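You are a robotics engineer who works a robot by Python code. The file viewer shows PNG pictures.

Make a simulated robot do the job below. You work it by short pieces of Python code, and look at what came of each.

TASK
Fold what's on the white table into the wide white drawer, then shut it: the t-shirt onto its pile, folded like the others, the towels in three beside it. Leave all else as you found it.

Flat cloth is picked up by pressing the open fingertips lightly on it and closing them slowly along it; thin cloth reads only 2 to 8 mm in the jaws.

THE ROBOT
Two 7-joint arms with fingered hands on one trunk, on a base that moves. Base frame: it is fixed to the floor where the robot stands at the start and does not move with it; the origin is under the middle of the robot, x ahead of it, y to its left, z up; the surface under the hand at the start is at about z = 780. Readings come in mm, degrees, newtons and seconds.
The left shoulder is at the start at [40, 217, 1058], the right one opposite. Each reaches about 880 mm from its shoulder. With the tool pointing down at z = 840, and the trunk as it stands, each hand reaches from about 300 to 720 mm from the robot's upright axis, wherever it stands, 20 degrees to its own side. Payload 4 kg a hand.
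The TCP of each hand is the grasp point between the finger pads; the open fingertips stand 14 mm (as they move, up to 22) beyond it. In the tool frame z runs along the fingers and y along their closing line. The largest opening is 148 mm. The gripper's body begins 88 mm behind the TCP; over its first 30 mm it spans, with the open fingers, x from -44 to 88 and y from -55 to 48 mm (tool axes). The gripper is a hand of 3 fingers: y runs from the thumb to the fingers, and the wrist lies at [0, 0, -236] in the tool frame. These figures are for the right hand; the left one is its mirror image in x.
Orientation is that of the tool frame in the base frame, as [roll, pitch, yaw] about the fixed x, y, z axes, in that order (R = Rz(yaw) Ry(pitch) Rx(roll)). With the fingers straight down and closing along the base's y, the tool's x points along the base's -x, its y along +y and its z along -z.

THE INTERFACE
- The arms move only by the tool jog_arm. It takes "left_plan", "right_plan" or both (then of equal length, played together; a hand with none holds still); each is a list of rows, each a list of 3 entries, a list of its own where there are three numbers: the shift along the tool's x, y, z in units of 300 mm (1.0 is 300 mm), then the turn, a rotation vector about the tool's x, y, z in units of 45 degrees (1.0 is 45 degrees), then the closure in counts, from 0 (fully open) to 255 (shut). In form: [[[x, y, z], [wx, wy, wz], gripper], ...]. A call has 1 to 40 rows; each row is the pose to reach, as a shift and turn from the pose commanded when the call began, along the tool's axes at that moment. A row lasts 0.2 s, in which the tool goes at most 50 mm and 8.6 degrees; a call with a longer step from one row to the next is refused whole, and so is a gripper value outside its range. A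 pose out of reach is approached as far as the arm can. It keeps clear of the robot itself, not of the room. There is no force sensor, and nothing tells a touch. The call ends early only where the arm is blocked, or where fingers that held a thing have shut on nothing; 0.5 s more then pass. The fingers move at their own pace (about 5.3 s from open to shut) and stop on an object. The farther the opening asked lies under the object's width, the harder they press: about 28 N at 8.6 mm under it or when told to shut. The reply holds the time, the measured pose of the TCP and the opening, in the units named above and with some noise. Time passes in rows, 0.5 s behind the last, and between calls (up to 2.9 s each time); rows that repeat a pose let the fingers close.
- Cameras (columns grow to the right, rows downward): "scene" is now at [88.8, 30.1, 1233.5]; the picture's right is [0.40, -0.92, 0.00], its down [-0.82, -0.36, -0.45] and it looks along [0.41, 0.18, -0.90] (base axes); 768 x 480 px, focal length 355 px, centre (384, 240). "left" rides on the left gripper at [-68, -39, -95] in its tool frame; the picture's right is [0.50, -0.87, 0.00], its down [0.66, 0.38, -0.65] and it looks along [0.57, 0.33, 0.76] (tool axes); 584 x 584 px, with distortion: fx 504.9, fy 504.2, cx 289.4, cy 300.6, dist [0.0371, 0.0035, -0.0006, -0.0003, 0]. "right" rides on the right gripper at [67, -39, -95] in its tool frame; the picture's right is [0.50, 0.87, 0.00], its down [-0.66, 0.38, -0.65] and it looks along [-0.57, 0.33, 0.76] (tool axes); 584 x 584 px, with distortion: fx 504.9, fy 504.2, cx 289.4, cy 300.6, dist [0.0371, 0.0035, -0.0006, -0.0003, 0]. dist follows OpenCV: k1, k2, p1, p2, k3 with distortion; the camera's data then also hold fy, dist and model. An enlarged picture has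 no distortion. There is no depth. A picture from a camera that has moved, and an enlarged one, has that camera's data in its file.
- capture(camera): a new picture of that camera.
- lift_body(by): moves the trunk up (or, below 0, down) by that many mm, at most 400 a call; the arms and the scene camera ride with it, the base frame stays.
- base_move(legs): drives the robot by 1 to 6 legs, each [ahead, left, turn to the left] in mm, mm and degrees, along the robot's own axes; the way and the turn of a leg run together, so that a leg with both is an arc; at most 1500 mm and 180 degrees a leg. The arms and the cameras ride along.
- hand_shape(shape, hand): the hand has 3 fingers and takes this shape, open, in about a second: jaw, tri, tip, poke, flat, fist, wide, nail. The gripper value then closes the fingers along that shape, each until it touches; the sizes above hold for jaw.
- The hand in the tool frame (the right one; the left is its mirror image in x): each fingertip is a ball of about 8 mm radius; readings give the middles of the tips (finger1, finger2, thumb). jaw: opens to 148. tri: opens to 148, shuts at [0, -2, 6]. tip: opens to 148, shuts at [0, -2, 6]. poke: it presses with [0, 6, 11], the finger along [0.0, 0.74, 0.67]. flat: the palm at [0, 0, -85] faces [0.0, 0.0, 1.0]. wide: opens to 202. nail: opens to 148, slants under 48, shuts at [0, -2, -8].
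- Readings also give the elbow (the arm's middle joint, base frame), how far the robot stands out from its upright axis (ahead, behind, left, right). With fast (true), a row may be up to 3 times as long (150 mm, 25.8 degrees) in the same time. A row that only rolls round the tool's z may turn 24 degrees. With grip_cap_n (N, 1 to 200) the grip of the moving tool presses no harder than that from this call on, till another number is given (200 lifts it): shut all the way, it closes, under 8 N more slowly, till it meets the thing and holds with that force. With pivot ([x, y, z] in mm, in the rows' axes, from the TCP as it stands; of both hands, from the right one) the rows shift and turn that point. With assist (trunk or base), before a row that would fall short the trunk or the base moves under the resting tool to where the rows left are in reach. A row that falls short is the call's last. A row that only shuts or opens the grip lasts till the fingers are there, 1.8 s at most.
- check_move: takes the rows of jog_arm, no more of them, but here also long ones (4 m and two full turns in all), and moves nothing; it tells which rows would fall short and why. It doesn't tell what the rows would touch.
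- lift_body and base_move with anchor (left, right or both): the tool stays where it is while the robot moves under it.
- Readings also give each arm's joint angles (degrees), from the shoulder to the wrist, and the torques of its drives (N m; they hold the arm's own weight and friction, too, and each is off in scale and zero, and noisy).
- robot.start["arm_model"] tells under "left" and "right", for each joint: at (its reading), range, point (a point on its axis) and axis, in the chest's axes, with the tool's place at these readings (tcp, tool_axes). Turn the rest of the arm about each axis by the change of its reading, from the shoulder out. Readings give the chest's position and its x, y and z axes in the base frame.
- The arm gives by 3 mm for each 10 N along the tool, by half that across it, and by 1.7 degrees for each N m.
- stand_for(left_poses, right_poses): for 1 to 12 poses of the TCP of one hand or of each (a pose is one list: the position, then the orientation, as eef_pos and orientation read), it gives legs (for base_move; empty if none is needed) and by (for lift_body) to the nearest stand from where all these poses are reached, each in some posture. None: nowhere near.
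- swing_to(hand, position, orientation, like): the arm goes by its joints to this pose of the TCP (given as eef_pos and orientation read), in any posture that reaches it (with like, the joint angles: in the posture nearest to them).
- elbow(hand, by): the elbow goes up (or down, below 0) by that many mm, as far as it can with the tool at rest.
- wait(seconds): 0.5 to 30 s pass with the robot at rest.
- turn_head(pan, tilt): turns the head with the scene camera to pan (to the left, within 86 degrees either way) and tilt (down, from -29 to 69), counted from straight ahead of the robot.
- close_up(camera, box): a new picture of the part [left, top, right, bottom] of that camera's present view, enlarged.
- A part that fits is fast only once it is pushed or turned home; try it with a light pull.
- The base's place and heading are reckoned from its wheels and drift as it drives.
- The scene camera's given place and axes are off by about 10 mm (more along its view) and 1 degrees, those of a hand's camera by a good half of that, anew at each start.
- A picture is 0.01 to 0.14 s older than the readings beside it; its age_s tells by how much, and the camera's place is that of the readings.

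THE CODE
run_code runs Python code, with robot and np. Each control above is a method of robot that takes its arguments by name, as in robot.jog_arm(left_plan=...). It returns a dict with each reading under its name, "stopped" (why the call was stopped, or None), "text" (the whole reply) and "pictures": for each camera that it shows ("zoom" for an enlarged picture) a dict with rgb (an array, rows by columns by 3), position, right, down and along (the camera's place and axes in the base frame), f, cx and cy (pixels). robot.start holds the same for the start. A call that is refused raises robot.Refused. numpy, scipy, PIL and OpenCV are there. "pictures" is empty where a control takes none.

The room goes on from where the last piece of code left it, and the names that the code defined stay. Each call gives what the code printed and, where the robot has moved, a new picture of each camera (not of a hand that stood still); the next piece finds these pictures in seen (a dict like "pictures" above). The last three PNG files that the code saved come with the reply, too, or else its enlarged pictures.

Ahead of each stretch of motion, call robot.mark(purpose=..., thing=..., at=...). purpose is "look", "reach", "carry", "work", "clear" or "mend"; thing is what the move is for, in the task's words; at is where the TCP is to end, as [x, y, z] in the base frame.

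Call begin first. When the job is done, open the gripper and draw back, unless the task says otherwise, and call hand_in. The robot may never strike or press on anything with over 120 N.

Request:
begin()

```text
The code runs in /workdir/runs/start0.
t: 0.0
left_eef_pos: [351.6, 386.5, 844.5]
left_orientation: [-179.9, 0.1, 179.8]
left_width: 148.0
left_shape: jaw
left_fingertips: [[-70.7, 41.0, 6.2], [70.9, 40.9, 5.5], [-0.2, -82.3, 5.6]]
left_joint angles: [73.1, 78.2, -65.2, 126.7, -130.1, 122.0, -84.4]
left_joint torques: [5.97, 2.21, 5.08, -0.15, -0.05, -0.01, -0.01]
left_elbow: [141.0, 568.0, 1040.0]
right_eef_pos: [534.5, -10.1, 940.3]
right_orientation: [180.0, -0.1, -180.0]
right_width: 148.0
right_shape: jaw
right_fingertips: [[71.1, 41.0, 6.8], [-71.1, 41.2, 6.1], [0.7, -82.8, 5.3]]
right_joint angles: [104.6, 10.5, -91.2, 76.6, -115.3, 116.2, 117.7]
right_joint torques: [19.09, 0.8, 7.77, -2.68, -0.13, -0.19, 0.19]
right_elbow: [393.0, -254.0, 1149.0]
trunk travel left (down, up): [-227.0, 279.0]
robot x, y, heading: [0.7, -0.4, -0.1]
stands out: [620.0, 280.0, 640.0, 320.0]
chest position: [4.3, 1.9, 1056.8]
chest axes: [[1.0, 0.0, -0.0041], [0.0, 1.0, -0.0018], [0.0041, 0.0018, 1.0]]
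head pan, tilt: [23.6, 63.3]
at 0 s; pictures: scene, right, left
```

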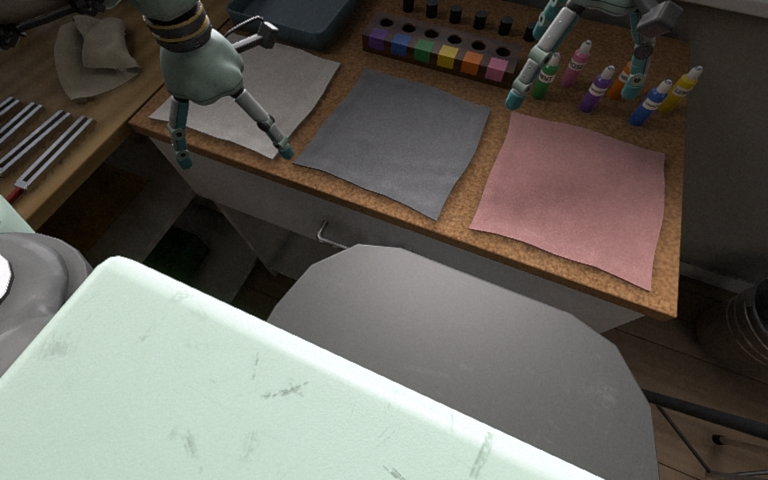

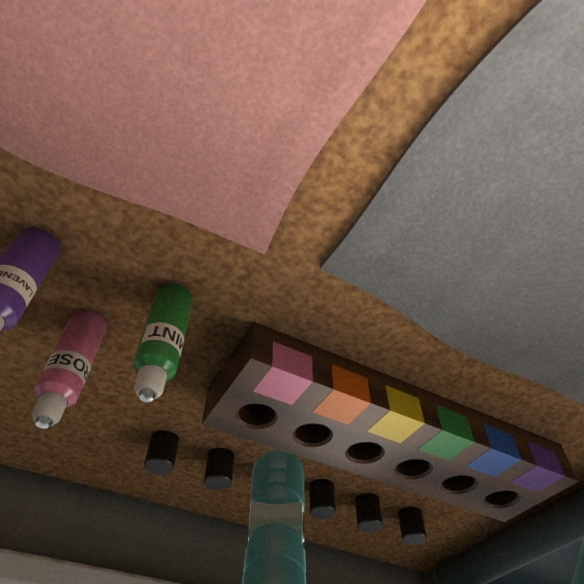

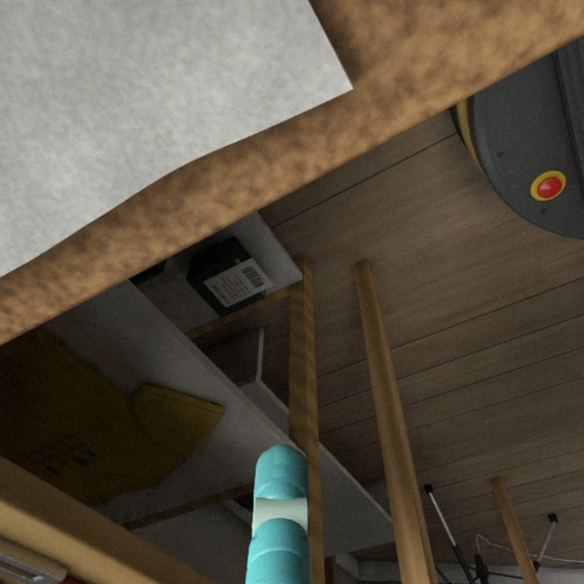

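```python
from PIL import Image
import json
print(robot.start.keys())
print(robot.start['text'] if 'text' in robot.start else '')
print(json.dumps(robot.start['arm_model'],default=str))
def save(p,name):
    Image.fromarray(p['rgb']).save(name)
robot.mark(purpose="look",thing="white table and wide white drawer",at=[351.6,386.5,844.5])
views=[]
for pan,tilt in [(80,30),(0,25),(-80,30)]:
    r=robot.turn_head(pan=pan,tilt=tilt)
    p=r['pictures'].get('scene') or robot.capture(camera='scene')['pictures']['scene']
    views.append(p)
    save(p,f'v{pan}.png')
    print({k:v for k,v in p.items() if k!='rgb'})
```

```text
dict_keys(['stopped', 'text', 't', 'left_eef_pos', 'left_orientation', 'left_width', 'left_shape', 'left_fingertips', 'left_joint angles', 'left_joint torques', 'left_elbow', 'right_eef_pos', 'right_orientation', 'right_width', 'right_shape', 'right_fingertips', 'right_joint angles', 'right_joint torques', 'right_elbow', 'trunk travel left (down, up)', 'robot x, y, heading', 'stands out', 'chest position', 'chest axes', 'head pan, tilt', 'pictures', 'arm_model'])
t: 0.0
left_eef_pos: [351.6, 386.5, 844.5]
left_orientation: [-179.9, 0.1, 179.8]
left_width: 148.0
left_shape: jaw
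left_fingertips: [[-70.7, 41.0, 6.2], [70.9, 40.9, 5.5], [-0.2, -82.3, 5.6]]
left_joint angles: [73.1, 78.2, -65.2, 126.7, -130.1, 122.0, -84.4]
left_joint torques: [5.97, 2.21, 5.08, -0.15, -0.05, -0.01, -0.01]
left_elbow: [141.0, 568.0, 1040.0]
right_eef_pos: [534.5, -10.1, 940.3]
right_orientation: [180.0, -0.1, -180.0]
right_width: 148.0
right_shape: jaw
right_fingertips: [[71.1, 41.0, 6.8], [-71.1, 41.2, 6.1], [0.7, -82.8, 5.3]]
right_joint angles: [104.6, 10.5, -91.2, 76.6, -115.3, 116.2, 117.7]
right_joint torques: [19.09, 0.8, 7.77, -2.68, -0.13, -0.19, 0.19]
right_elbow: [393.0, -254.0, 1149.0]
trunk travel left (down, up): [-227.0, 279.0]
robot x, y, heading: [0.7, -0.4, -0.1]
stands out: [620.0, 280.0, 640.0, 320.0]
chest position: [4.3, 1.9, 1056.8]
chest axes: [[1.0, 0.0, -0.0041], [0.0, 1.0, -0.0018], [0.0041, 0.0018, 1.0]]
head pan, tilt: [23.6, 63.3]
{"left": {"at": [73.11, 78.2, -65.2, 126.73, -130.13, 122.0, -84.35], "range": [[-66.0, 170.0], [-23.0, 147.0], [-147.0, 147.0], [2.0, 144.0], [-164.0, 164.0], [-164.0, 164.0], [-172.0, 172.0]], "point": [[35.7, 144.5, 1.2], [35.7, 214.7, 1.4], [57.1, 321.9, -4.9], [136.4, 566.6, -15.0], [217.4, 521.6, -0.2], [342.4, 382.8, 28.4], [342.9, 383.0, -26.6]], "axis": [[0.0, -1.0, -0.0018], [0.2867, -0.0017, 0.958], [-0.196, -0.979, 0.0569], [0.1332, -0.084, -0.9875], [-0.6615, 0.7344, -0.1517], [0.0834, 0.8601, 0.5033], [-0.0097, -0.0026, 1.0]], "slides": [false, false, false, false, false, false, false], "tcp": [344.7, 383.5, -207.3], "tool_axes": [[-0.9999, 0.0036, -0.0097], [0.0036, 1.0, 0.0027], [0.0097, 0.0026, -1.0]]}, "right": {"at": [104.59, 10.51, -91.17, 76.57, -115.29, 116.21, 117.73], "range": [[-66.0, 170.0], [-23.0, 147.0], [-147.0, 147.0], [2.0, 144.0], [-164.0, 164.0], [-164.0, 164.0], [-172.0, 172.0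]], "point": [[35.7, -148.3, 0.7], [35.7, -218.5, 0.6], [139.8, -238.5, 28.1], [388.3, -255.7, 93.2], [450.1, -186.7, 108.0], [525.2, -14.1, 124.3], [525.5, -14.0, 69.3]], "axis": [[0.0, -1.0, -0.0018], [0.2559, 0.0017, -0.9667], [0.9505, -0.1828, 0.2512], [-0.2522, 0.0183, 0.9675], [0.3973, 0.9136, 0.0863], [-0.3988, 0.7682, -0.5008], [0.007, 0.0028, -1.0]], "slides": [false, false, false, false, false, false, false], "tcp": [526.8, -13.5, -111.4], "tool_axes": [[-1.0, 0.0008, -0.007], [0.0008, 1.0, 0.0028], [0.007, 0.0028, -1.0]]}}
{'position': array([  43.2,  104.3, 1285.2]), 'right': array([ 0.9848, -0.1736, -0.0037]), 'down': array([-0.0904, -0.4946, -0.8644]), 'along': array([ 0.1482,  0.8516, -0.5027]), 'f': 354.7, 'cx': 384.0, 'cy': 240.0, 'age_s': 0.095}
{'position': array([ 131.1,    2.3, 1294.2]), 'right': array([ 1.0e-04, -1.0e+00,  1.8e-03]), 'down': array([-0.4272, -0.0017, -0.9042]), 'along': array([ 9.042e-01, -7.000e-04, -4.272e-01]), 'f': 354.7, 'cx': 384.0, 'cy': 240.0, 'age_s': 0.088}
{'position': array([  43.4,  -99.7, 1285.6]), 'right': array([-0.9845, -0.1754,  0.0043]), 'down': array([-0.0913,  0.4911, -0.8663]), 'along': array([ 0.1498, -0.8533, -0.4995]), 'f': 354.7, 'cx': 384.0, 'cy': 240.0, 'age_s': 0.081}
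at 6 s; pictures: scene, v80.png, v0.png, v-80.png
```

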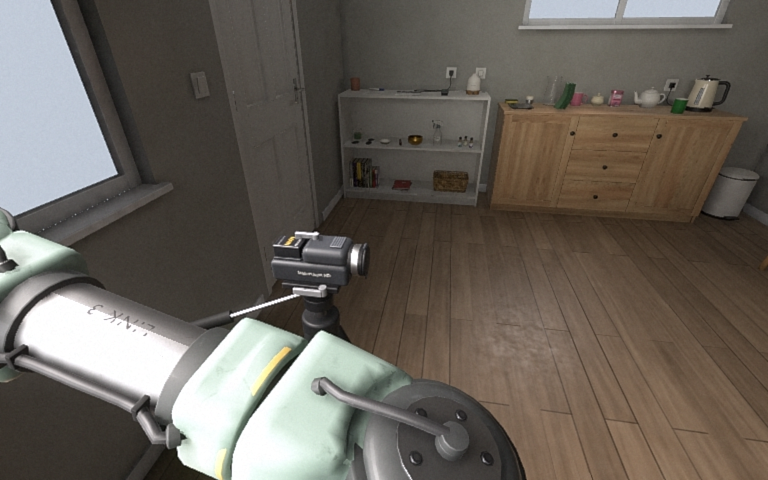

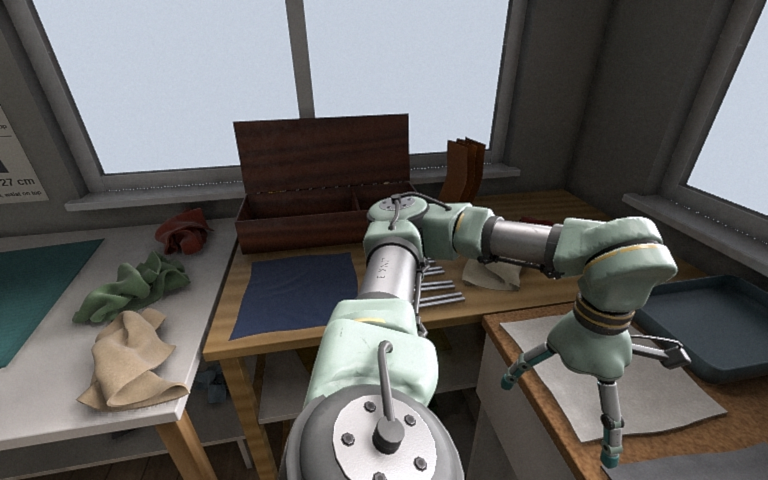

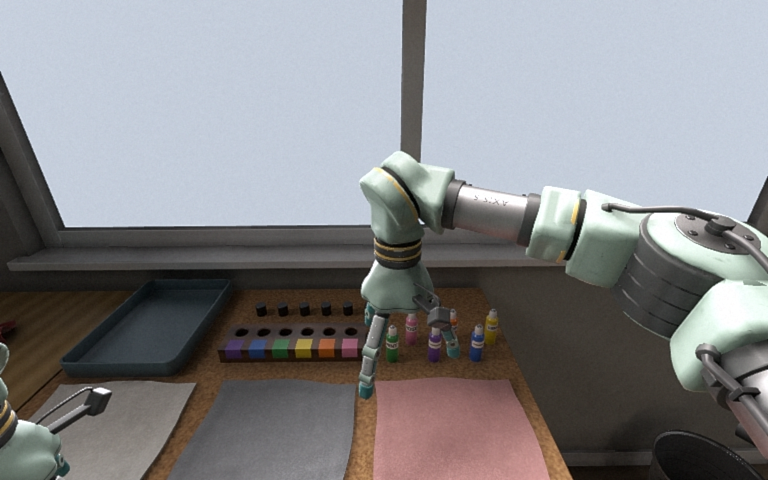

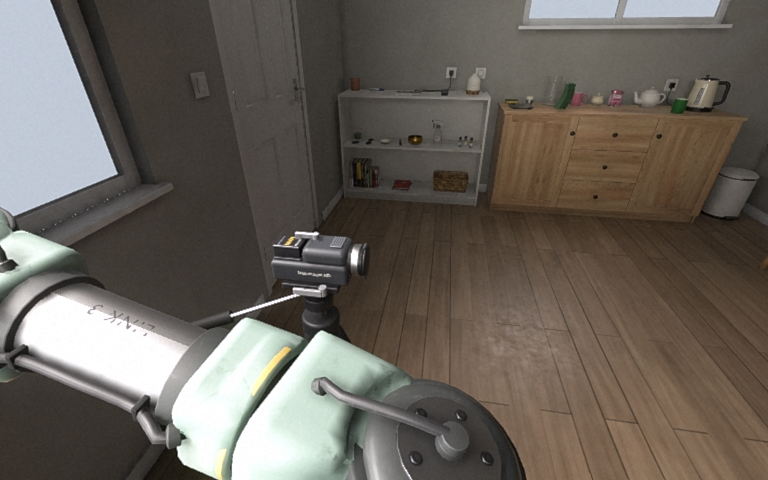

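```python
import cv2
def ray(p,u,v):
    if 'dist' in p and p.get('dist') is not None:
        K=np.array([[p['f'],0,p['cx']],[0,p.get('fy',p['f']),p['cy']],[0,0,1.]])
        xy=cv2.undistortPoints(np.array([[[u,v]]],float),K,np.array(p['dist'],float))[0,0]
    else:
        xy=((u-p['cx'])/p['f'],(v-p['cy'])/p['f'])
    d=np.array(p['along'])+xy[0]*np.array(p['right'])+xy[1]*np.array(p['down'])
    return np.array(p['position'],float),d/np.linalg.norm(d)
def onz(p,u,v,z):
    o,d=ray(p,u,v); return o+d*(z-o[2])/d[2]
def proj(p,X):
    X=np.asarray(X,float)-p['position']
    c=np.array([X@p['right'],X@p['down'],X@p['along']])
    x,y=c[0]/c[2],c[1]/c[2]
    if p.get('dist') is not None:
        k1,k2,p1,p2,k3=p['dist']; r2=x*x+y*y; s=1+k1*r2+k2*r2**2+k3*r2**3
        x,y=x*s+2*p1*x*y+p2*(r2+2*x*x), y*s+p1*(r2+2*y*y)+2*p2*x*y
    return np.array([p['cx']+p['f']*x,p['cy']+p.get('fy',p['f'])*y])
def tri(obs):
    A=np.zeros((3,3));b=np.zeros(3);rs=[]
    for p,u,v in obs:
        o,d=ray(p,u,v);M=np.eye(3)-np.outer(d,d);A+=M;b+=M@o;rs.append((o,M))
    X=np.linalg.solve(A,b)
    return X,[round(float(np.linalg.norm(M@(X-o))),1) for o,M in rs]
np.set_printoptions(precision=1,suppress=True)
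p=views[0]
for n,uv in dict(wcorner=(180,418),wedge=(0,441),wback=(235,220),woodcorner=(205,355),cork=(483,317),beige=(130,365),green=(130,290),red=(183,232),teal=(104,238),teal2=(0,365)).items():
    print(n,onz(p,*uv,780))
p=views[2]
for z in (900,1000,1100): print('cam',onz(p,320,255,z))
p0=robot.start['pictures']['scene']
print('cork',onz(p0,678,316,780),onz(p0,130,123,780))
print('tripod feet',onz(p0,718,440,0),onz(p0,650,398,300))
print(robot.start['pictures']['left'].keys())
```

```text
wcorner [-207.4  484.5  780. ]
wedge [-452.1  492.3  780. ]
wback [-247.6 1167.9  780. ]
woodcorner [-201.3  608.1  780. ]
cork [338.  612.7 780. ]
beige [-326.5  607.6  780. ]
green [-419.6  840.4  780. ]
red [-385.  1113.6  780. ]
teal [-598.6 1116.4  780. ]
teal2 [-554.1  648.4  780. ]
cam [ 275.8 -674.9  900. ]
cam [ 215.5 -525.7 1000. ]
cam [ 155.3 -376.6 1100. ]
cork [ 346.9 -271.2  780. ] [326.3 607.2 780. ]
tripod feet [ 435.4 -924.1    0. ] [ 381.2 -540.7  300. ]
dict_keys(['position', 'right', 'down', 'along', 'f', 'cx', 'cy', 'fy', 'dist', 'model', 'age_s', 'rgb'])
at 6 s; pictures: none, as the robot has not moved
```

```python
robot.mark(purpose="look",thing="white table and wide white drawer",at=[10,534,940])
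r=robot.base_move(legs=[[0,0,90]])
print(r['text'])
r=robot.turn_head(pan=55,tilt=30)
pA=r['pictures']['scene']; save(pA,'a.png')
print({k:v for k,v in pA.items() if k!='rgb'})
```

```text
t: 9.8
left_eef_pos: [-379.9, 358.2, 844.5]
left_orientation: [-179.9, 0.0, -91.2]
left_width: 148.0
left_shape: jaw
left_fingertips: [[-70.7, 41.0, 6.2], [70.9, 40.9, 5.5], [-0.2, -82.3, 5.6]]
left_joint angles: [73.1, 78.2, -65.2, 126.7, -130.0, 122.0, -84.4]
left_joint torques: [5.93, 2.13, 5.06, -0.32, -0.05, 0.0, -0.04]
left_elbow: [-566.0, 151.0, 1040.0]
right_eef_pos: [20.1, 534.6, 940.7]
right_orientation: [-179.9, -0.1, -91.1]
right_width: 148.0
right_shape: jaw
right_fingertips: [[71.1, 41.0, 6.8], [-71.1, 41.2, 6.1], [0.7, -82.8, 5.3]]
right_joint angles: [104.7, 10.5, -91.3, 76.4, -115.2, 116.3, 117.5]
right_joint torques: [19.49, 0.86, 8.15, -2.24, -0.12, -0.14, 0.2]
right_elbow: [260.0, 388.0, 1149.0]
trunk travel left (down, up): [-227.0, 279.0]
robot x, y, heading: [2.0, 2.0, 89.4]
stands out: [620.0, 280.0, 640.0, 320.0]
chest position: [-1.3, 4.5, 1056.8]
chest axes: [[0.0176, 0.9998, -0.0042], [-0.9998, 0.0176, -0.0015], [-0.0015, 0.0042, 1.0]]
head pan, tilt: [-79.9, 30.0]
Traceback (most recent call last):
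  File "code3", line 6, in <module>
    pA=r['pictures']['scene']; save(pA,'a.png')
       ~~~~~~~~~~~~~^^^^^^^^^
KeyError: 'scene'
at 12 s; pictures: scene, right, left
```

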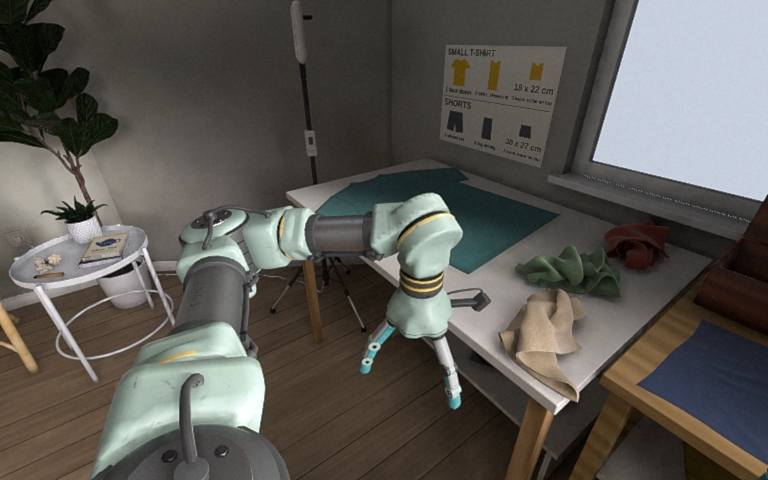

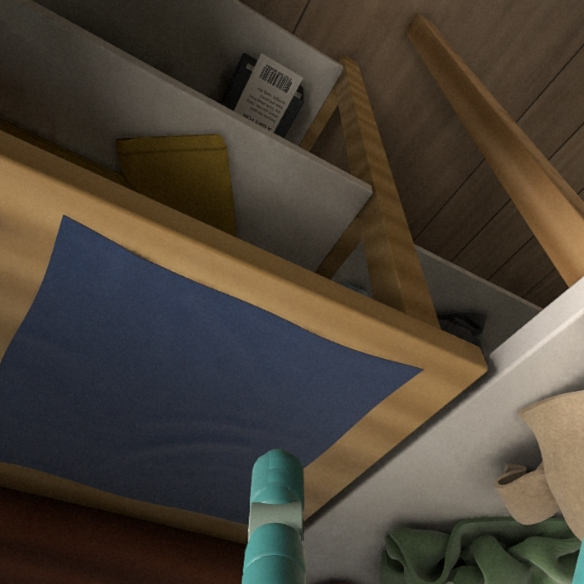

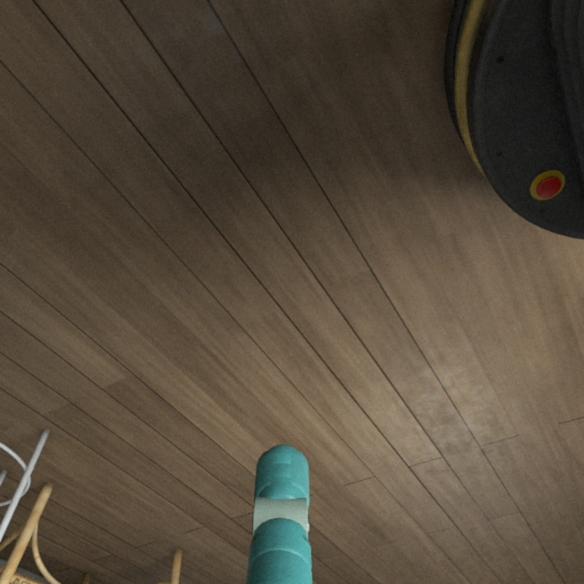

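```python
def cap(c='scene'):
    r=robot.capture(camera=c); return r['pictures'][c]
def zoom(c,box,name=None):
    r=robot.close_up(camera=c,box=list(box)); p=r['pictures']['zoom']
    if name: save(p,name)
    return p
pA=cap()
z1=zoom('scene',[425,35,585,175],'z1.png')
z2=zoom('scene',[480,200,700,410],'z2.png')
z3=zoom('scene',[270,140,580,300],'z3.png')
print(z1['rgb'].shape)
for n,uv in dict(wc=(287,192),wc2=(425,159),c3=(555,408),hem1=(560,213),hem2=(469,273),sl=(460,168)).items(): print(n,onz(pA,*uv,780))
for n,uv in dict(leg=(320,340),leg2=(95,380),leg3=(35,372),tri=(272,312),tri2=(364,330)).items(): print(n,onz(pA,*uv,0))
```

```text
(480, 768, 3)
wc [-1281.9   515.6   780. ]
wc2 [-1276.3  1190.3   780. ]
c3 [-208.1  504.5  780. ]
hem1 [-587.9 1158.8  780. ]
hem2 [-534.2  669.1  780. ]
sl [-1090.9  1226.8   780. ]
leg [-1273.6   565.8     0. ]
leg2 [-1638.9  -321.5     0. ]
leg3 [-1846.5  -534.2     0. ]
tri [-1605.5   451.8     0. ]
tri2 [-1203.4   774.9     0. ]
at 12 s; pictures: z1.png, z2.png, z3.png
```

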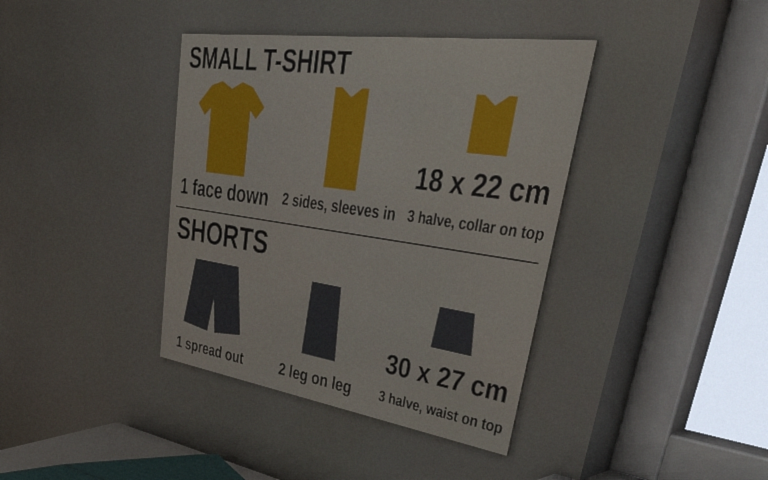

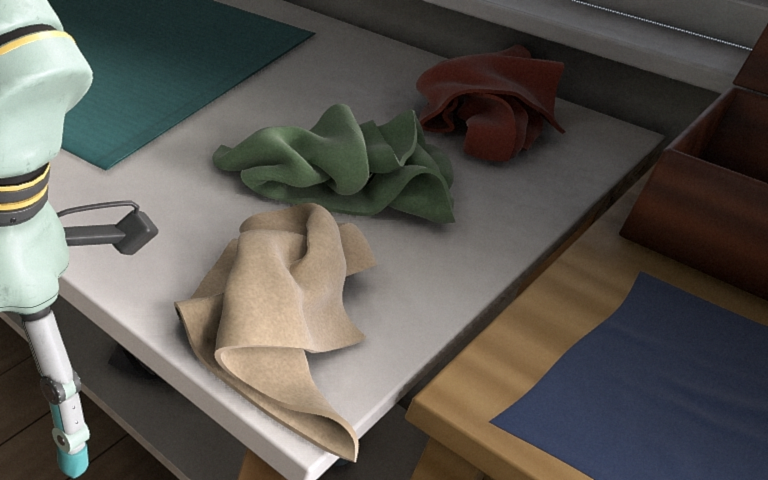

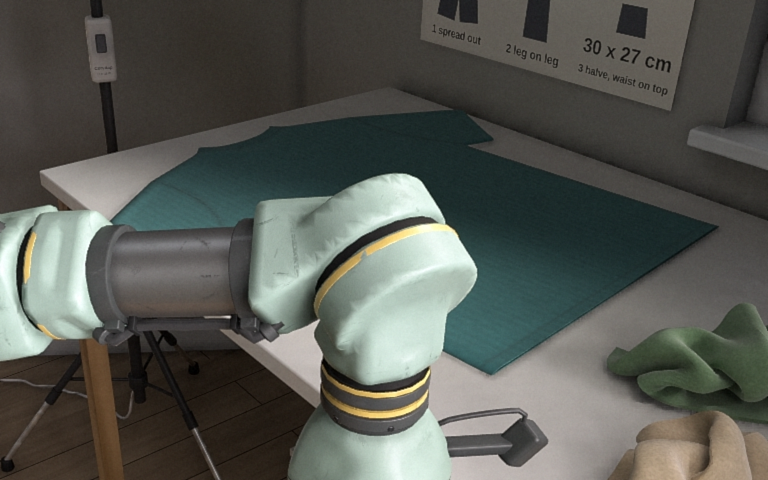

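```python
robot.mark(purpose="look",thing="wide white drawer",at=[-379.9,358.2,844.5])
r=robot.turn_head(pan=86,tilt=20); pB=cap(); save(pB,'b.png')
r=robot.turn_head(pan=-80,tilt=55); pC=cap(); save(pC,'c.png')
```

```text
at 17 s; pictures: scene, b.png, c.png
```

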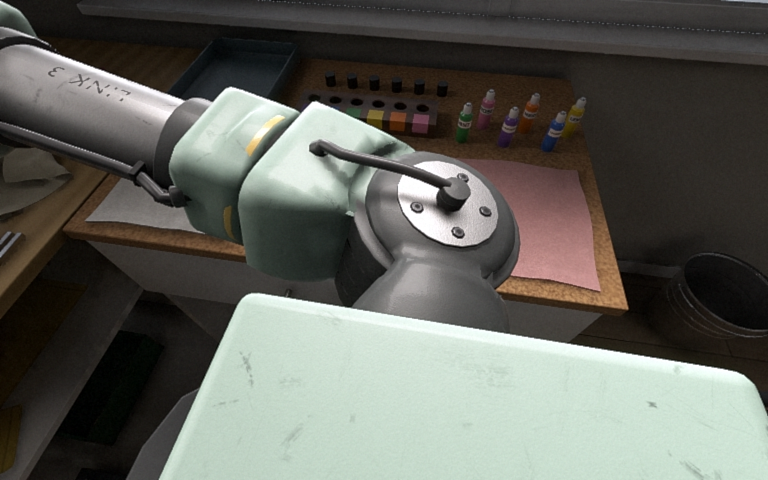

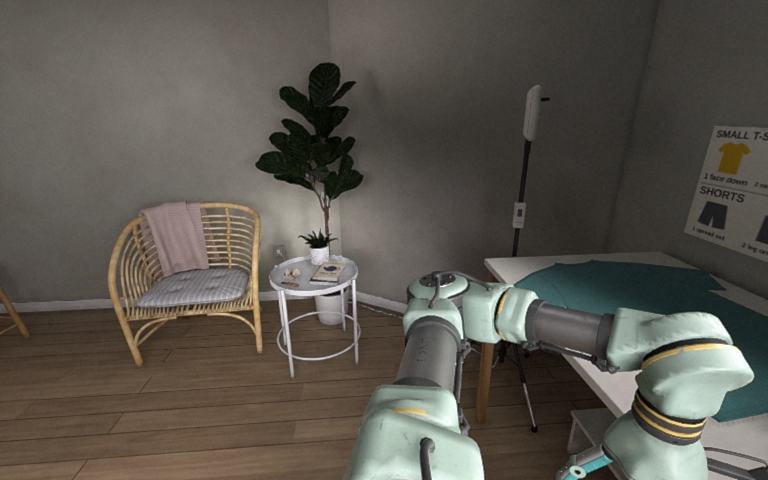

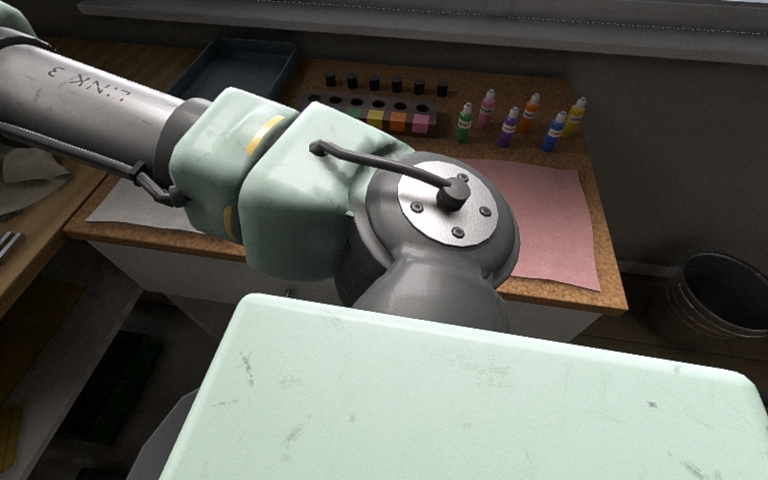

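```python
from scipy.spatial.transform import Rotation as Rot, Slerp
S={}
cmd={}
grip={'left':0,'right':0}
def eul(o): return Rot.from_euler('xyz',o,degrees=True)
def upd(r,reset=True):
    for k,v in r.items():
        if k not in('pictures',): S[k]=v
    if reset:
        for h in('left','right'):
            if h+'_eef_pos' in r: cmd[h]=(np.array(r[h+'_eef_pos'],float),eul(r[h+'_orientation']))
    if r.get('stopped'): print('STOPPED:',r['stopped'])
    return r
def st():
    for k in ['t','left_eef_pos','left_orientation','left_width','left_joint angles','left_elbow','right_eef_pos','right_orientation','right_width','right_joint angles','right_elbow','robot x, y, heading','trunk travel left (down, up)','head pan, tilt']:
        print(k,S.get(k),end=' | ' if 'eef' in k or 'orient' in k or 'angles' in k or k=='t' else '\n')
def leg_to(x,y,h,frm=None):
    x0,y0,h0=frm if frm is not None else S['robot x, y, heading']
    dh=(h-h0+180)%360-180; th=np.radians(dh); a=np.radians(h0)
    d=np.array([[np.cos(a),np.sin(a)],[-np.sin(a),np.cos(a)]])@np.array([x-x0,y-y0])
    if abs(th)>1e-4:
        V=np.array([[np.sin(th)/th,-(1-np.cos(th))/th],[(1-np.cos(th))/th,np.sin(th)/th]])
        d=np.linalg.solve(V,d)
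    return [float(d[0]),float(d[1]),float(dh)]
upd(r)
robot.mark(purpose="reach",thing="wide white drawer",at=[-20,60,1040])
upd(robot.lift_body(by=100))
l=leg_to(-560,70,0);print(l)
upd(robot.base_move(legs=[l]))
upd(robot.turn_head(pan=8,tilt=40))
st()
```

```text
[-390.1726278395736, 492.05982771744004, -89.4]
t 25.4 | left_eef_pos [-212.5, 467.8, 943.2] | left_orientation [-179.9, 0.0, 179.0] | left_width 148.0
left_joint angles [73.9, 78.3, -65.8, 126.7, -129.8, 122.0, -84.4] | left_elbow [-420.9, 652.0, 1139.0]
right_eef_pos [-34.4, 68.3, 1039.7] | right_orientation [-179.9, -0.1, 179.2] | right_width 148.0
right_joint angles [104.9, 10.5, -91.4, 76.4, -115.0, 116.3, 117.6] | right_elbow [-180.0, -173.0, 1248.0]
robot x, y, heading [-571.3, 87.8, -0.8]
trunk travel left (down, up) [-326.0, 180.0]
head pan, tilt [7.9, 40.1]
at 25 s; pictures: scene, right, left
```

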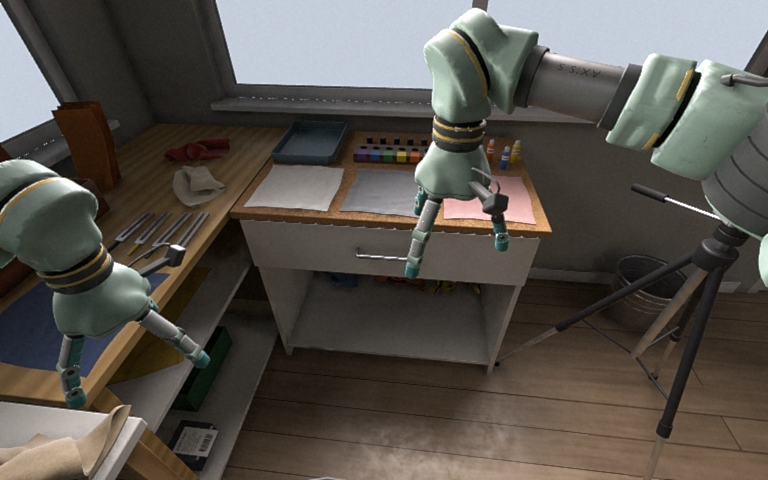

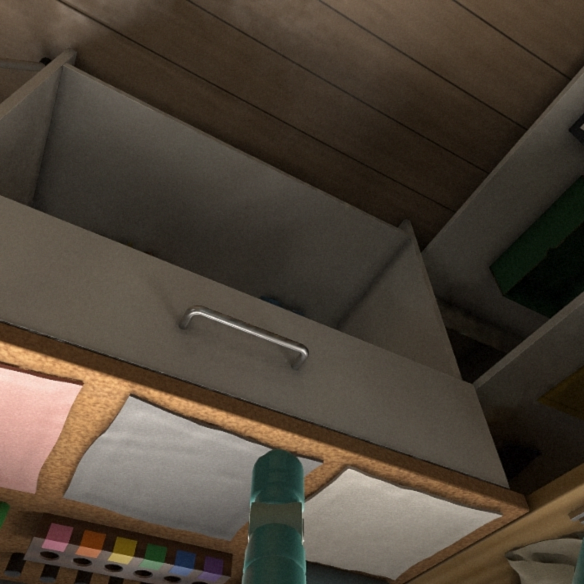

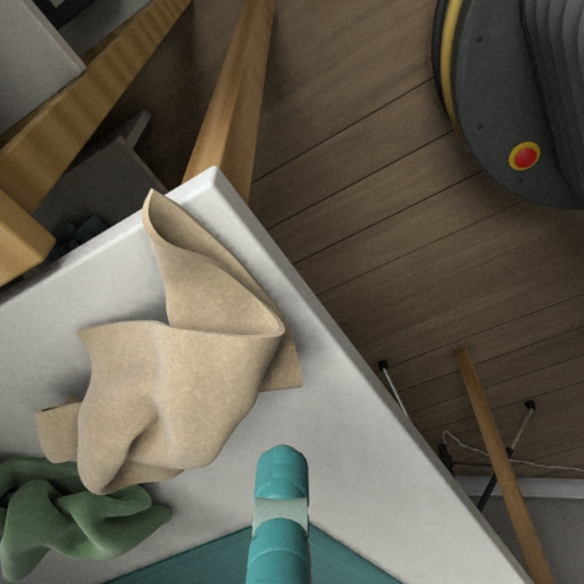

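```python
sc=seen['scene'];R_=seen['right'];L_=seen['left']
zs=zoom('scene',[330,220,440,290],'z1.png')
zr=zoom('right',[160,270,330,400],'z2.png')
for n,a,b in [('cork L',(231,212),(529,510)),('drawer TL',(241,221),(508,485)),('drawer BL',(258,267),(472,383))]:
    print(n,tri([(sc,*a),(R_,*b)]))
print('white corner',tri([(sc,146,421),(L_,215,166)]),tri([(views[0],180,418),(L_,215,166)]))
print('towel tip',tri([(sc,130,405),(L_,152,189)]))
print('wood corner',tri([(sc,106,390),(L_,53,238)]))
```

```text
cork L (array([296. , 617.1, 799.7]), [11.5, 11.5])
drawer TL (array([300.3, 599.2, 767.5]), [11.9, 11.9])
drawer BL (array([291.7, 588.4, 598.4]), [14.1, 14.1])
white corner (array([-241.9,  536.5,  743.3]), [5.4, 5.4]) (array([-270.6,  575.3,  658.3]), [2.8, 2.8])
towel tip (array([-227.5,  567.4,  764.4]), [6.9, 6.9])
wood corner (array([-214.9,  614.9,  788.9]), [13.7, 13.7])
at 25 s; pictures: z1.png, z2.png
```

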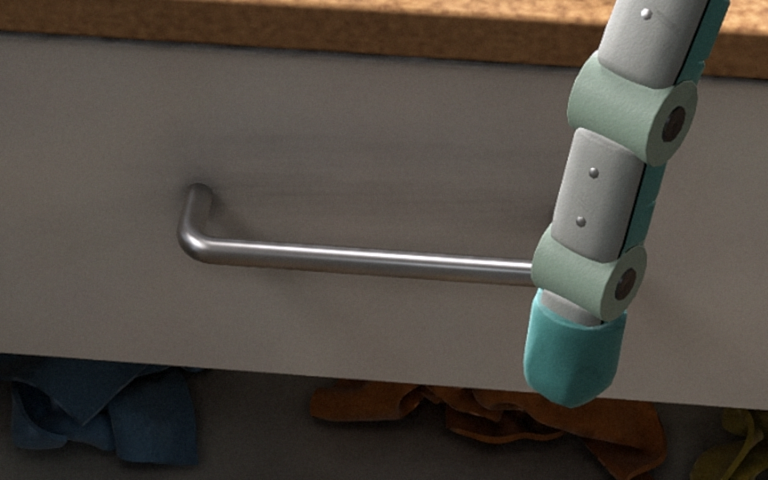

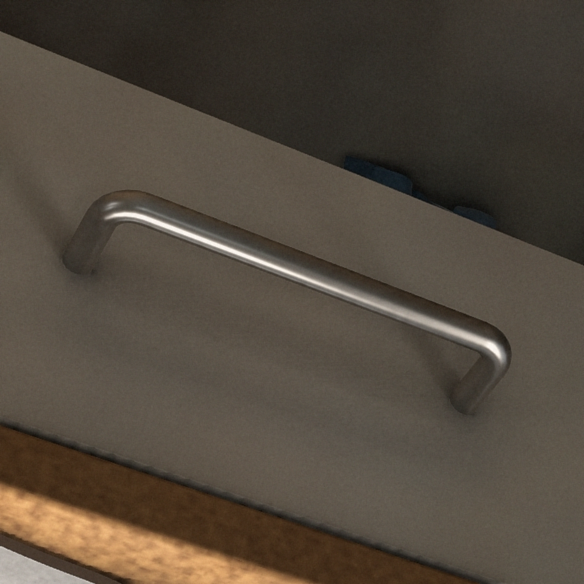

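```python
from PIL import ImageDraw
def tips(h,r=None):
    r=r or S
    p=np.array(r[h+'_eef_pos']);R=eul(r[h+'_orientation'])
    return p+R.apply(np.array(r[h+'_fingertips']))
def tipzooms(r=None,hands=('left','right'),half=24,name='tips.png'):
    sc=cap();out=[];ims=[]
    for h in hands:
        for i,X in enumerate(tips(h,r)):
            u,v=proj(sc,X)
            if not(half*1.6<u<768-half*1.6 and half<v<480-half): continue
            z=zoom('scene',[int(u-half*1.6),int(v-half),int(u+half*1.6),int(v+half)])
            uu,vv=proj(z,X); d=np.linalg.norm(X-z['position']); rad=8*z['f']/d
            im=Image.fromarray(z['rgb']).copy();dr=ImageDraw.Draw(im)
            dr.ellipse([uu-rad,vv-rad,uu+rad,vv+rad],outline=(255,0,0)); dr.text((150,5),f'{len(out)} {h}{i}',fill=(255,255,0))
            ims.append(np.array(im)[:,144:624]); out.append((z,X))
            print(len(out)-1,h,i,X,'pred',round(uu-144),round(vv),'rad',round(rad),'f',z['f'])
    while len(ims)%3: ims.append(np.zeros_like(ims[0]))
    Image.fromarray(np.vstack([np.hstack(ims[i:i+3]) for i in range(0,len(ims),3)])).save(name)
    return out
TZ=tipzooms(half=40)
```

```text
0 left 0 [-141.1  507.5  936.9] pred 241 242 rad 26 f 2128.2
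1 left 1 [-282.7  509.9  937.6] pred 240 242 rad 28 f 2128.2
2 left 2 [-213.7  385.5  937.7] pred 245 242 rad 30 f 2128.2
3 right 0 [-104.9  110.3 1033. ] pred 245 240 rad 36 f 2128.2
4 right 1 [  37.3  108.5 1033.4] pred 242 245 rad 29 f 2128.2
5 right 2 [ -36.3  -14.5 1034.5] pred 242 240 rad 32 f 2128.2
at 25 s; pictures: tips.png
```

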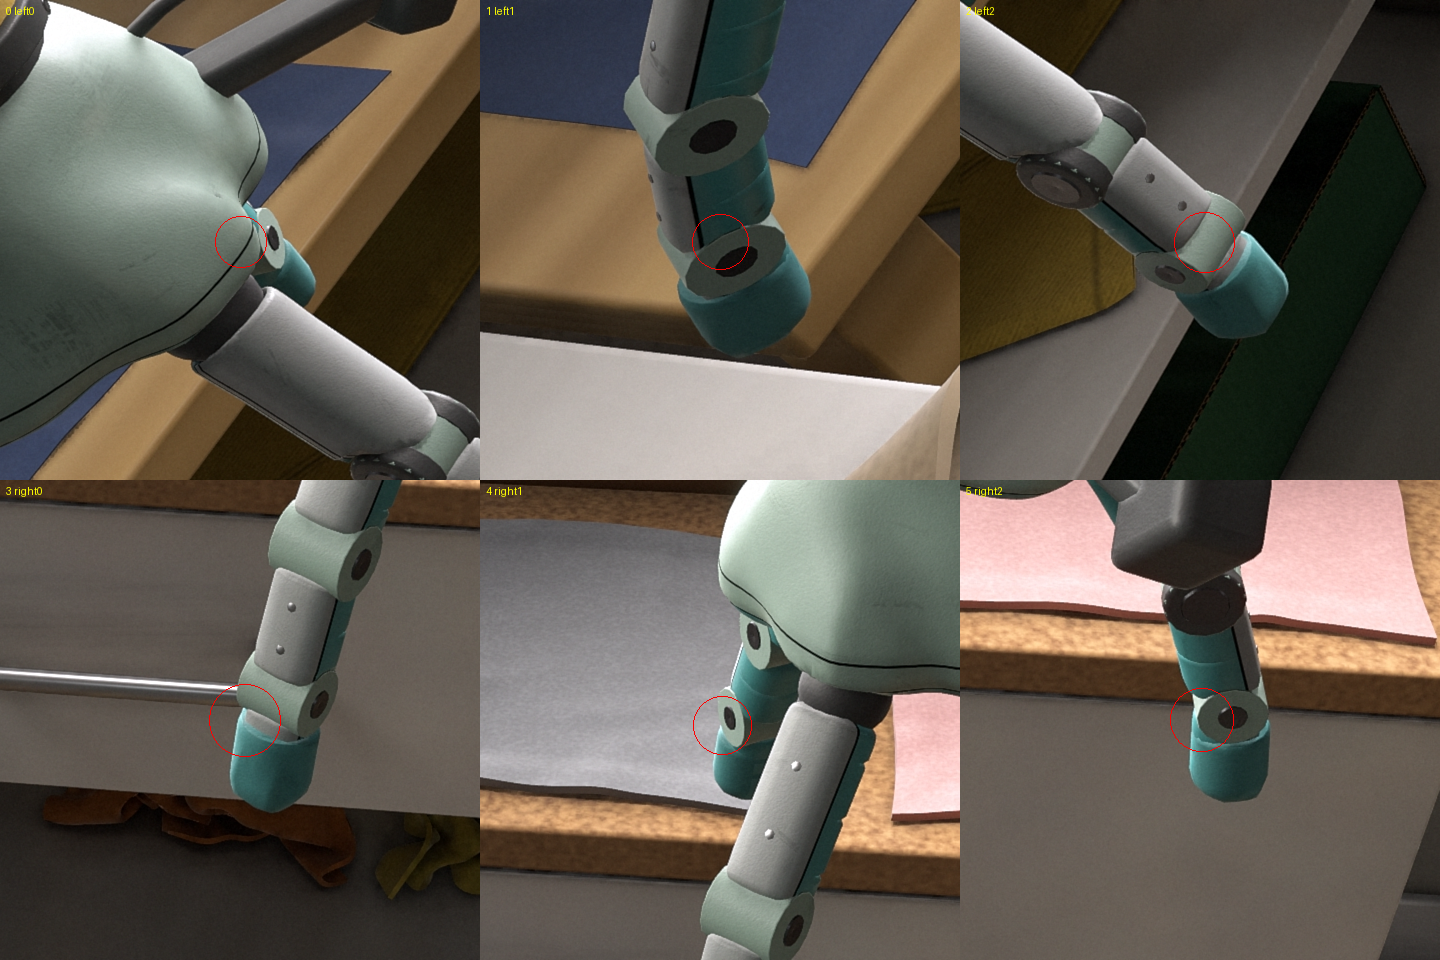

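```python
print({k:v for k,v in TZ[0][0].items() if k!='rgb'}); print({k:v for k,v in sc.items() if k!='rgb'})
print({k:v for k,v in zr.items() if k!='rgb'}); print({k:v for k,v in R_.items() if k!='rgb'})
a=zoom('scene',[215,190,295,280]); b=zoom('right',[450,370,560,530]); c=zoom('scene',[90,380,170,440]); d=zoom('left',[130,140,250,260])
ZA=[a,b,c,d]
def pad(im,h,w):
    o=np.zeros((h,w,3),np.uint8);o[:im.shape[0],:im.shape[1]]=im;return o
def br(im,g=0.6): return (255*(im/255.)**g).astype(np.uint8)
Image.fromarray(np.vstack([np.hstack([pad(br(a['rgb']),584,768),br(b['rgb'])]),np.hstack([pad(c['rgb'],584,768),d['rgb']])])).save('m.png')
```

```text
{'position': array([-447.6,   99.8, 1364.9]), 'right': array([ 0.1, -1. ,  0. ]), 'down': array([-0.6, -0.1, -0.8]), 'along': array([ 0.8,  0.1, -0.6]), 'f': 2128.2, 'cx': 1812.0, 'cy': -132.0, 'age_s': 0.089}
{'position': array([-447.6,   99.8, 1364.9]), 'right': array([ 0.1, -1. ,  0. ]), 'down': array([-0.6, -0.1, -0.8]), 'along': array([ 0.8,  0.1, -0.6]), 'f': 354.7, 'cx': 384.0, 'cy': 240.0, 'age_s': 0.089}
{'position': array([-103.6,   30.6, 1135.3]), 'right': array([-0.5,  0.9,  0. ]), 'down': array([0.7, 0.4, 0.7]), 'along': array([ 0.6,  0.3, -0.8]), 'f': 1738.6, 'cx': 444.2, 'cy': 173.5, 'age_s': 0.106}
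{'position': array([-103.6,   30.6, 1135.3]), 'right': array([-0.5,  0.9,  0. ]), 'down': array([0.7, 0.4, 0.7]), 'along': array([ 0.6,  0.3, -0.8]), 'f': 504.9, 'cx': 289.4, 'cy': 300.6, 'fy': 504.2, 'dist': array([ 0.,  0., -0., -0.,  0.]), 'model': 'radial', 'age_s': 0.106}
at 25 s; pictures: m.png
```

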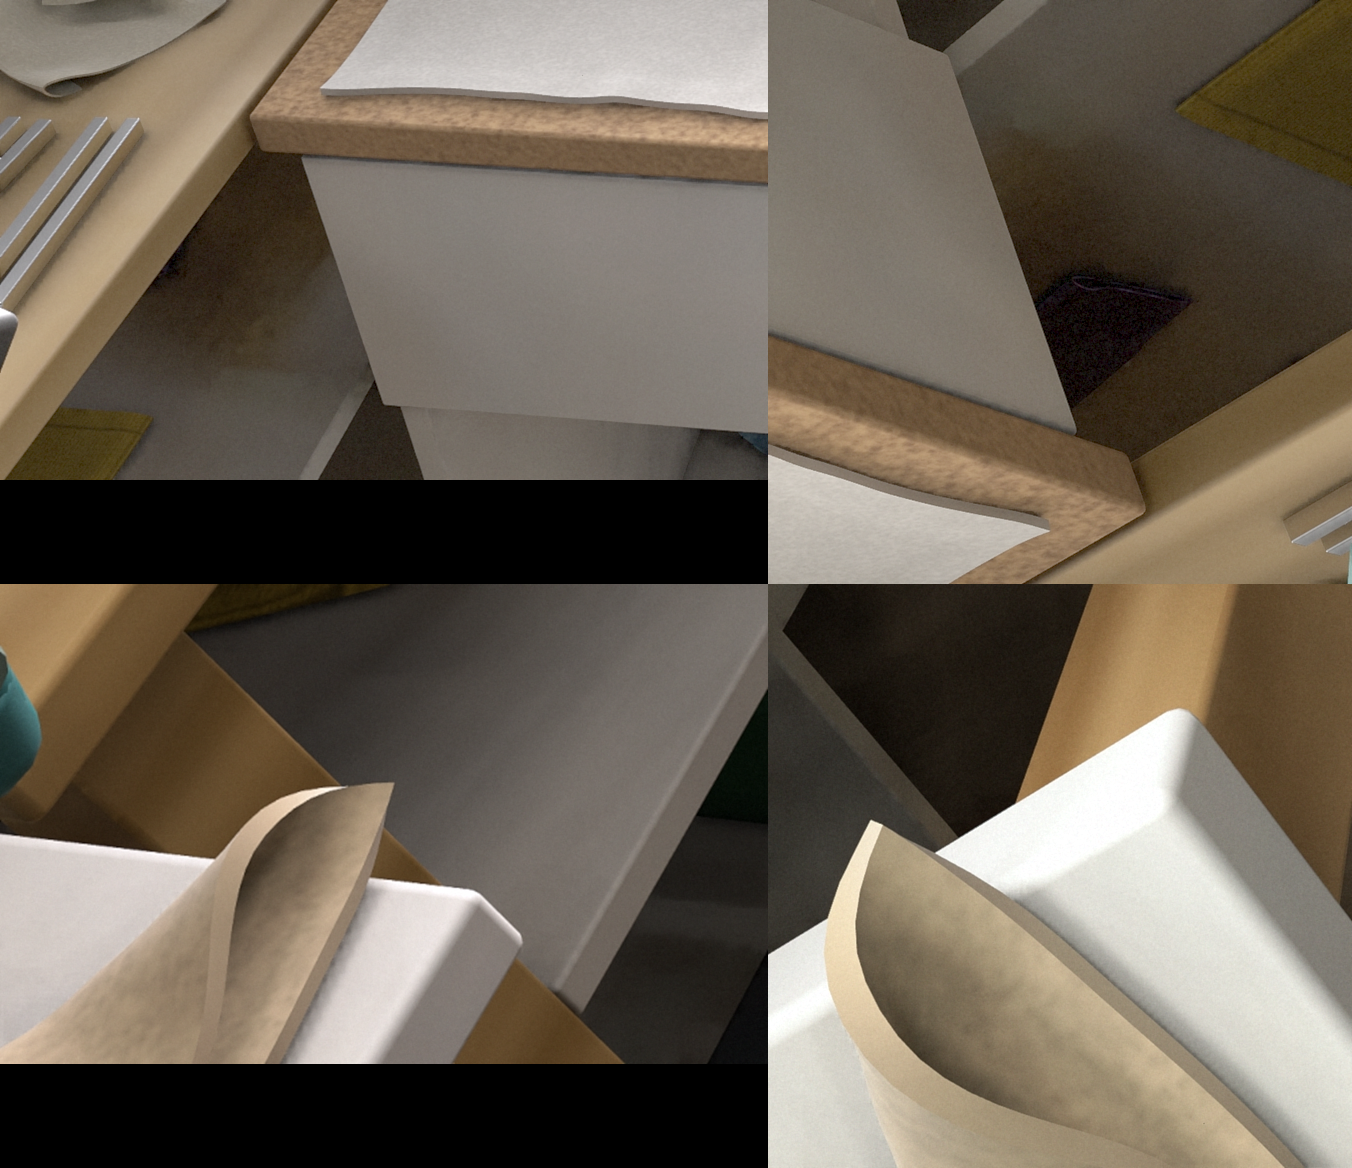

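```python
from scipy.optimize import least_squares
CAL={c:np.zeros(6) for c in('scene','left','right')}
def corr(p,cam,x=None):
    x=CAL[cam] if x is None else x
    if p.get('corrected'): p=p['raw']
    M=np.array([p['right'],p['down'],p['along']]).T
    M2=M@Rot.from_rotvec(np.radians(x[3:])).as_matrix()
    q=dict(p);q['position']=np.array(p['position'])+M@x[:3];q['right'],q['down'],q['along']=M2.T;q['corrected']=True;q['raw']=p;q['cam']=cam
    return q
OBS=[];KNOWN={}
def strip(p):
    if p.get('corrected'): p=p['raw']
    return {k:v for k,v in p.items() if k!='rgb'}
def ob(pid,cam,p,u,v,sig=None):
    OBS.append((pid,cam,strip(p),u,v,sig or max(1.0,p['f']/900)))
for i,uv in enumerate([(288,280),(268,318),(283,297),(272,292),(265,288),(269,285)]):
    z,X=TZ[i];KNOWN[f't{i}']=(X,np.array([2.,2,2.5]));ob(f't{i}','scene',z,uv[0]+144,uv[1],3)
a,b,c,d=ZA
ob('cloth','scene',a,322,91);ob('cloth','right',b,1048-768,530)
ob('dTL','scene',a,303,158);ob('dTL','right',b,1076-768,432)
ob('dBL','scene',a,384,404);ob('dBL','right',b,947-768,55)
ob('ttip','scene',c,393,783-584);ob('ttip','left',d,872-768,821-584)
ob('wc','scene',c,472,897-584,5);ob('wc','left',d,1172-768,802-584,5)
ob('wcb','scene',c,521,941-584,5);ob('wcb','left',d,1183-768,709-584,5)
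ob('hL','scene',zs,198,193,5);ob('hL','right',zr,465,403,4)
ob('hLb','scene',zs,197,243,6);ob('hLb','right',zr,492,345,6)
ob('footL','scene',sc,289,354,1.5);ob('footL','right',R_,408,220,2)
ob('footR','scene',sc,491,372,1.5);ob('footR','right',R_,72,49,2)
ob('pinkL','scene',sc,444,218,1.5);ob('pinkL','right',R_,82,385,1.5)
ob('greyL','scene',sc,341,210,1.5);ob('greyL','right',R_,323,461,1.5)
ob('whR','scene',sc,327,211,1.5);ob('whR','right',R_,348,468,1.5)
PTS={}
def BA(verbose=True):
    ids=sorted({o[0] for o in OBS});X0=[]
    for i in ids:
        if i in KNOWN and KNOWN[i][1].max()<50: X0.append(KNOWN[i][0])
        else: X0.append(tri([(corr(o[2],o[1]),o[3],o[4]) for o in OBS if o[0]==i])[0])
    cams=['scene','left','right'];sg={'scene':[8,8,12,1,1,1],'left':[4,4,6,.6,.6,.6],'right':[4,4,6,.6,.6,.6]}
    ix={i:k for k,i in enumerate(ids)}
    def res(x):
        cal={c:x[6*k:6*k+6] for k,c in enumerate(cams)};P=x[18:].reshape(-1,3);r=[]
        for pid,cam,p,u,v,s in OBS: r+=list((proj(corr(p,cam,cal[cam]),P[ix[pid]])-[u,v])/s)
        for i in ids:
            if i in KNOWN: r+=list((P[ix[i]]-KNOWN[i][0])/KNOWN[i][1])
        for c in cams: r+=list(cal[c]/sg[c])
        return np.array(r)
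    o=least_squares(res,np.r_[np.concatenate([CAL[c] for c in cams]),np.ravel(X0)],loss='soft_l1',f_scale=2,x_scale='jac')
    C=np.linalg.pinv(o.jac.T@o.jac);sd=np.sqrt(np.diag(C))
    for k,c in enumerate(cams):
        CAL[c]=o.x[6*k:6*k+6].copy();print(c,np.round(CAL[c],2).tolist(),'sd',np.round(sd[6*k:6*k+6],2).tolist())
    for i in ids:
        PTS[i]=o.x[18+3*ix[i]:21+3*ix[i]]
        e=[round(float(np.hypot(*o.fun[2*k:2*k+2])),1) for k,ob_ in enumerate(OBS) if ob_[0]==i]
        if verbose is True or (verbose and any(i.startswith(v) for v in verbose)) or max(e)>3: print(i,PTS[i],'sd',sd[18+3*ix[i]:21+3*ix[i]],e)
BA()
```

```text
scene [-0.61, -7.59, -0.3, 0.45, -0.63, 0.36] sd [4.4, 4.62, 2.86, 0.49, 0.43, 0.23]
left [1.0, -1.17, 1.15, 0.09, 0.1, 0.12] sd [3.69, 3.16, 5.31, 0.52, 0.58, 0.58]
right [0.96, -1.98, 1.93, 0.1, -0.19, -0.29] sd [3.82, 3.65, 5.72, 0.42, 0.45, 0.36]
cloth [348.2 621.7 789.5] sd [15.7 11.  12. ] [0.8, 0.5]
dBL [333.4 637.7 563.2] sd [17.2 13.  18.5] [0.7, 0.5]
dTL [332.  635.3 754. ] sd [15.6 11.4 12.9] [0.1, 0.0]
footL [346.3 625.7  23.7] sd [28.6 24.5 54.6] [0.8, 0.6]
footR [ 350.  -206.2   57.9] sd [31.2 17.5 59.8] [0.8, 0.4]
greyL [350.4 332.2 796.3] sd [19.8  9.5 14.9] [0.7, 0.3]
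hL [342.4 290.1 670. ] sd [18.4  6.7 17.6] [0.4, 0.3]
hLb [312.2 284.8 666.8] sd [18.3  6.9 18.3] [0.1, 0.1]
pinkL [370.3  44.4 782.7] sd [58.5  4.6 43.2] [0.2, 0.1]
t0 [-137.8  506.6  938.5] sd [1.9 1.7 2. ] [0.5]
t1 [-286.2  510.8  937.4] sd [1.8 1.8 2.1] [0.3]
t2 [-213.4  385.   937.5] sd [1.5 1.5 2. ] [0.1]
t3 [-105.1  110.4 1032.7] sd [1.7 1.3 1.9] [0.0]
t4 [  37.3  108.8 1033.6] sd [1.9 1.3 1.8] [0.1]
t5 [ -36.3  -14.3 1034.3] sd [1.8 1.5 2. ] [0.0]
ttip [-223.1  560.8  786.1] sd [2.9 5.9 7.5] [0.3, 0.1]
wc [-240.6  532.7  780.7] sd [2.7 5.1 7.2] [0.2, 0.1]
wcb [-239.7  533.6  757.7] sd [2.8 5.2 7.8] [0.1, 0.1]
whR [360.6 376.3 786.3] sd [19.7 10.4 14.8] [0.2, 0.1]
at 25 s; pictures: none, as the robot has not moved
```

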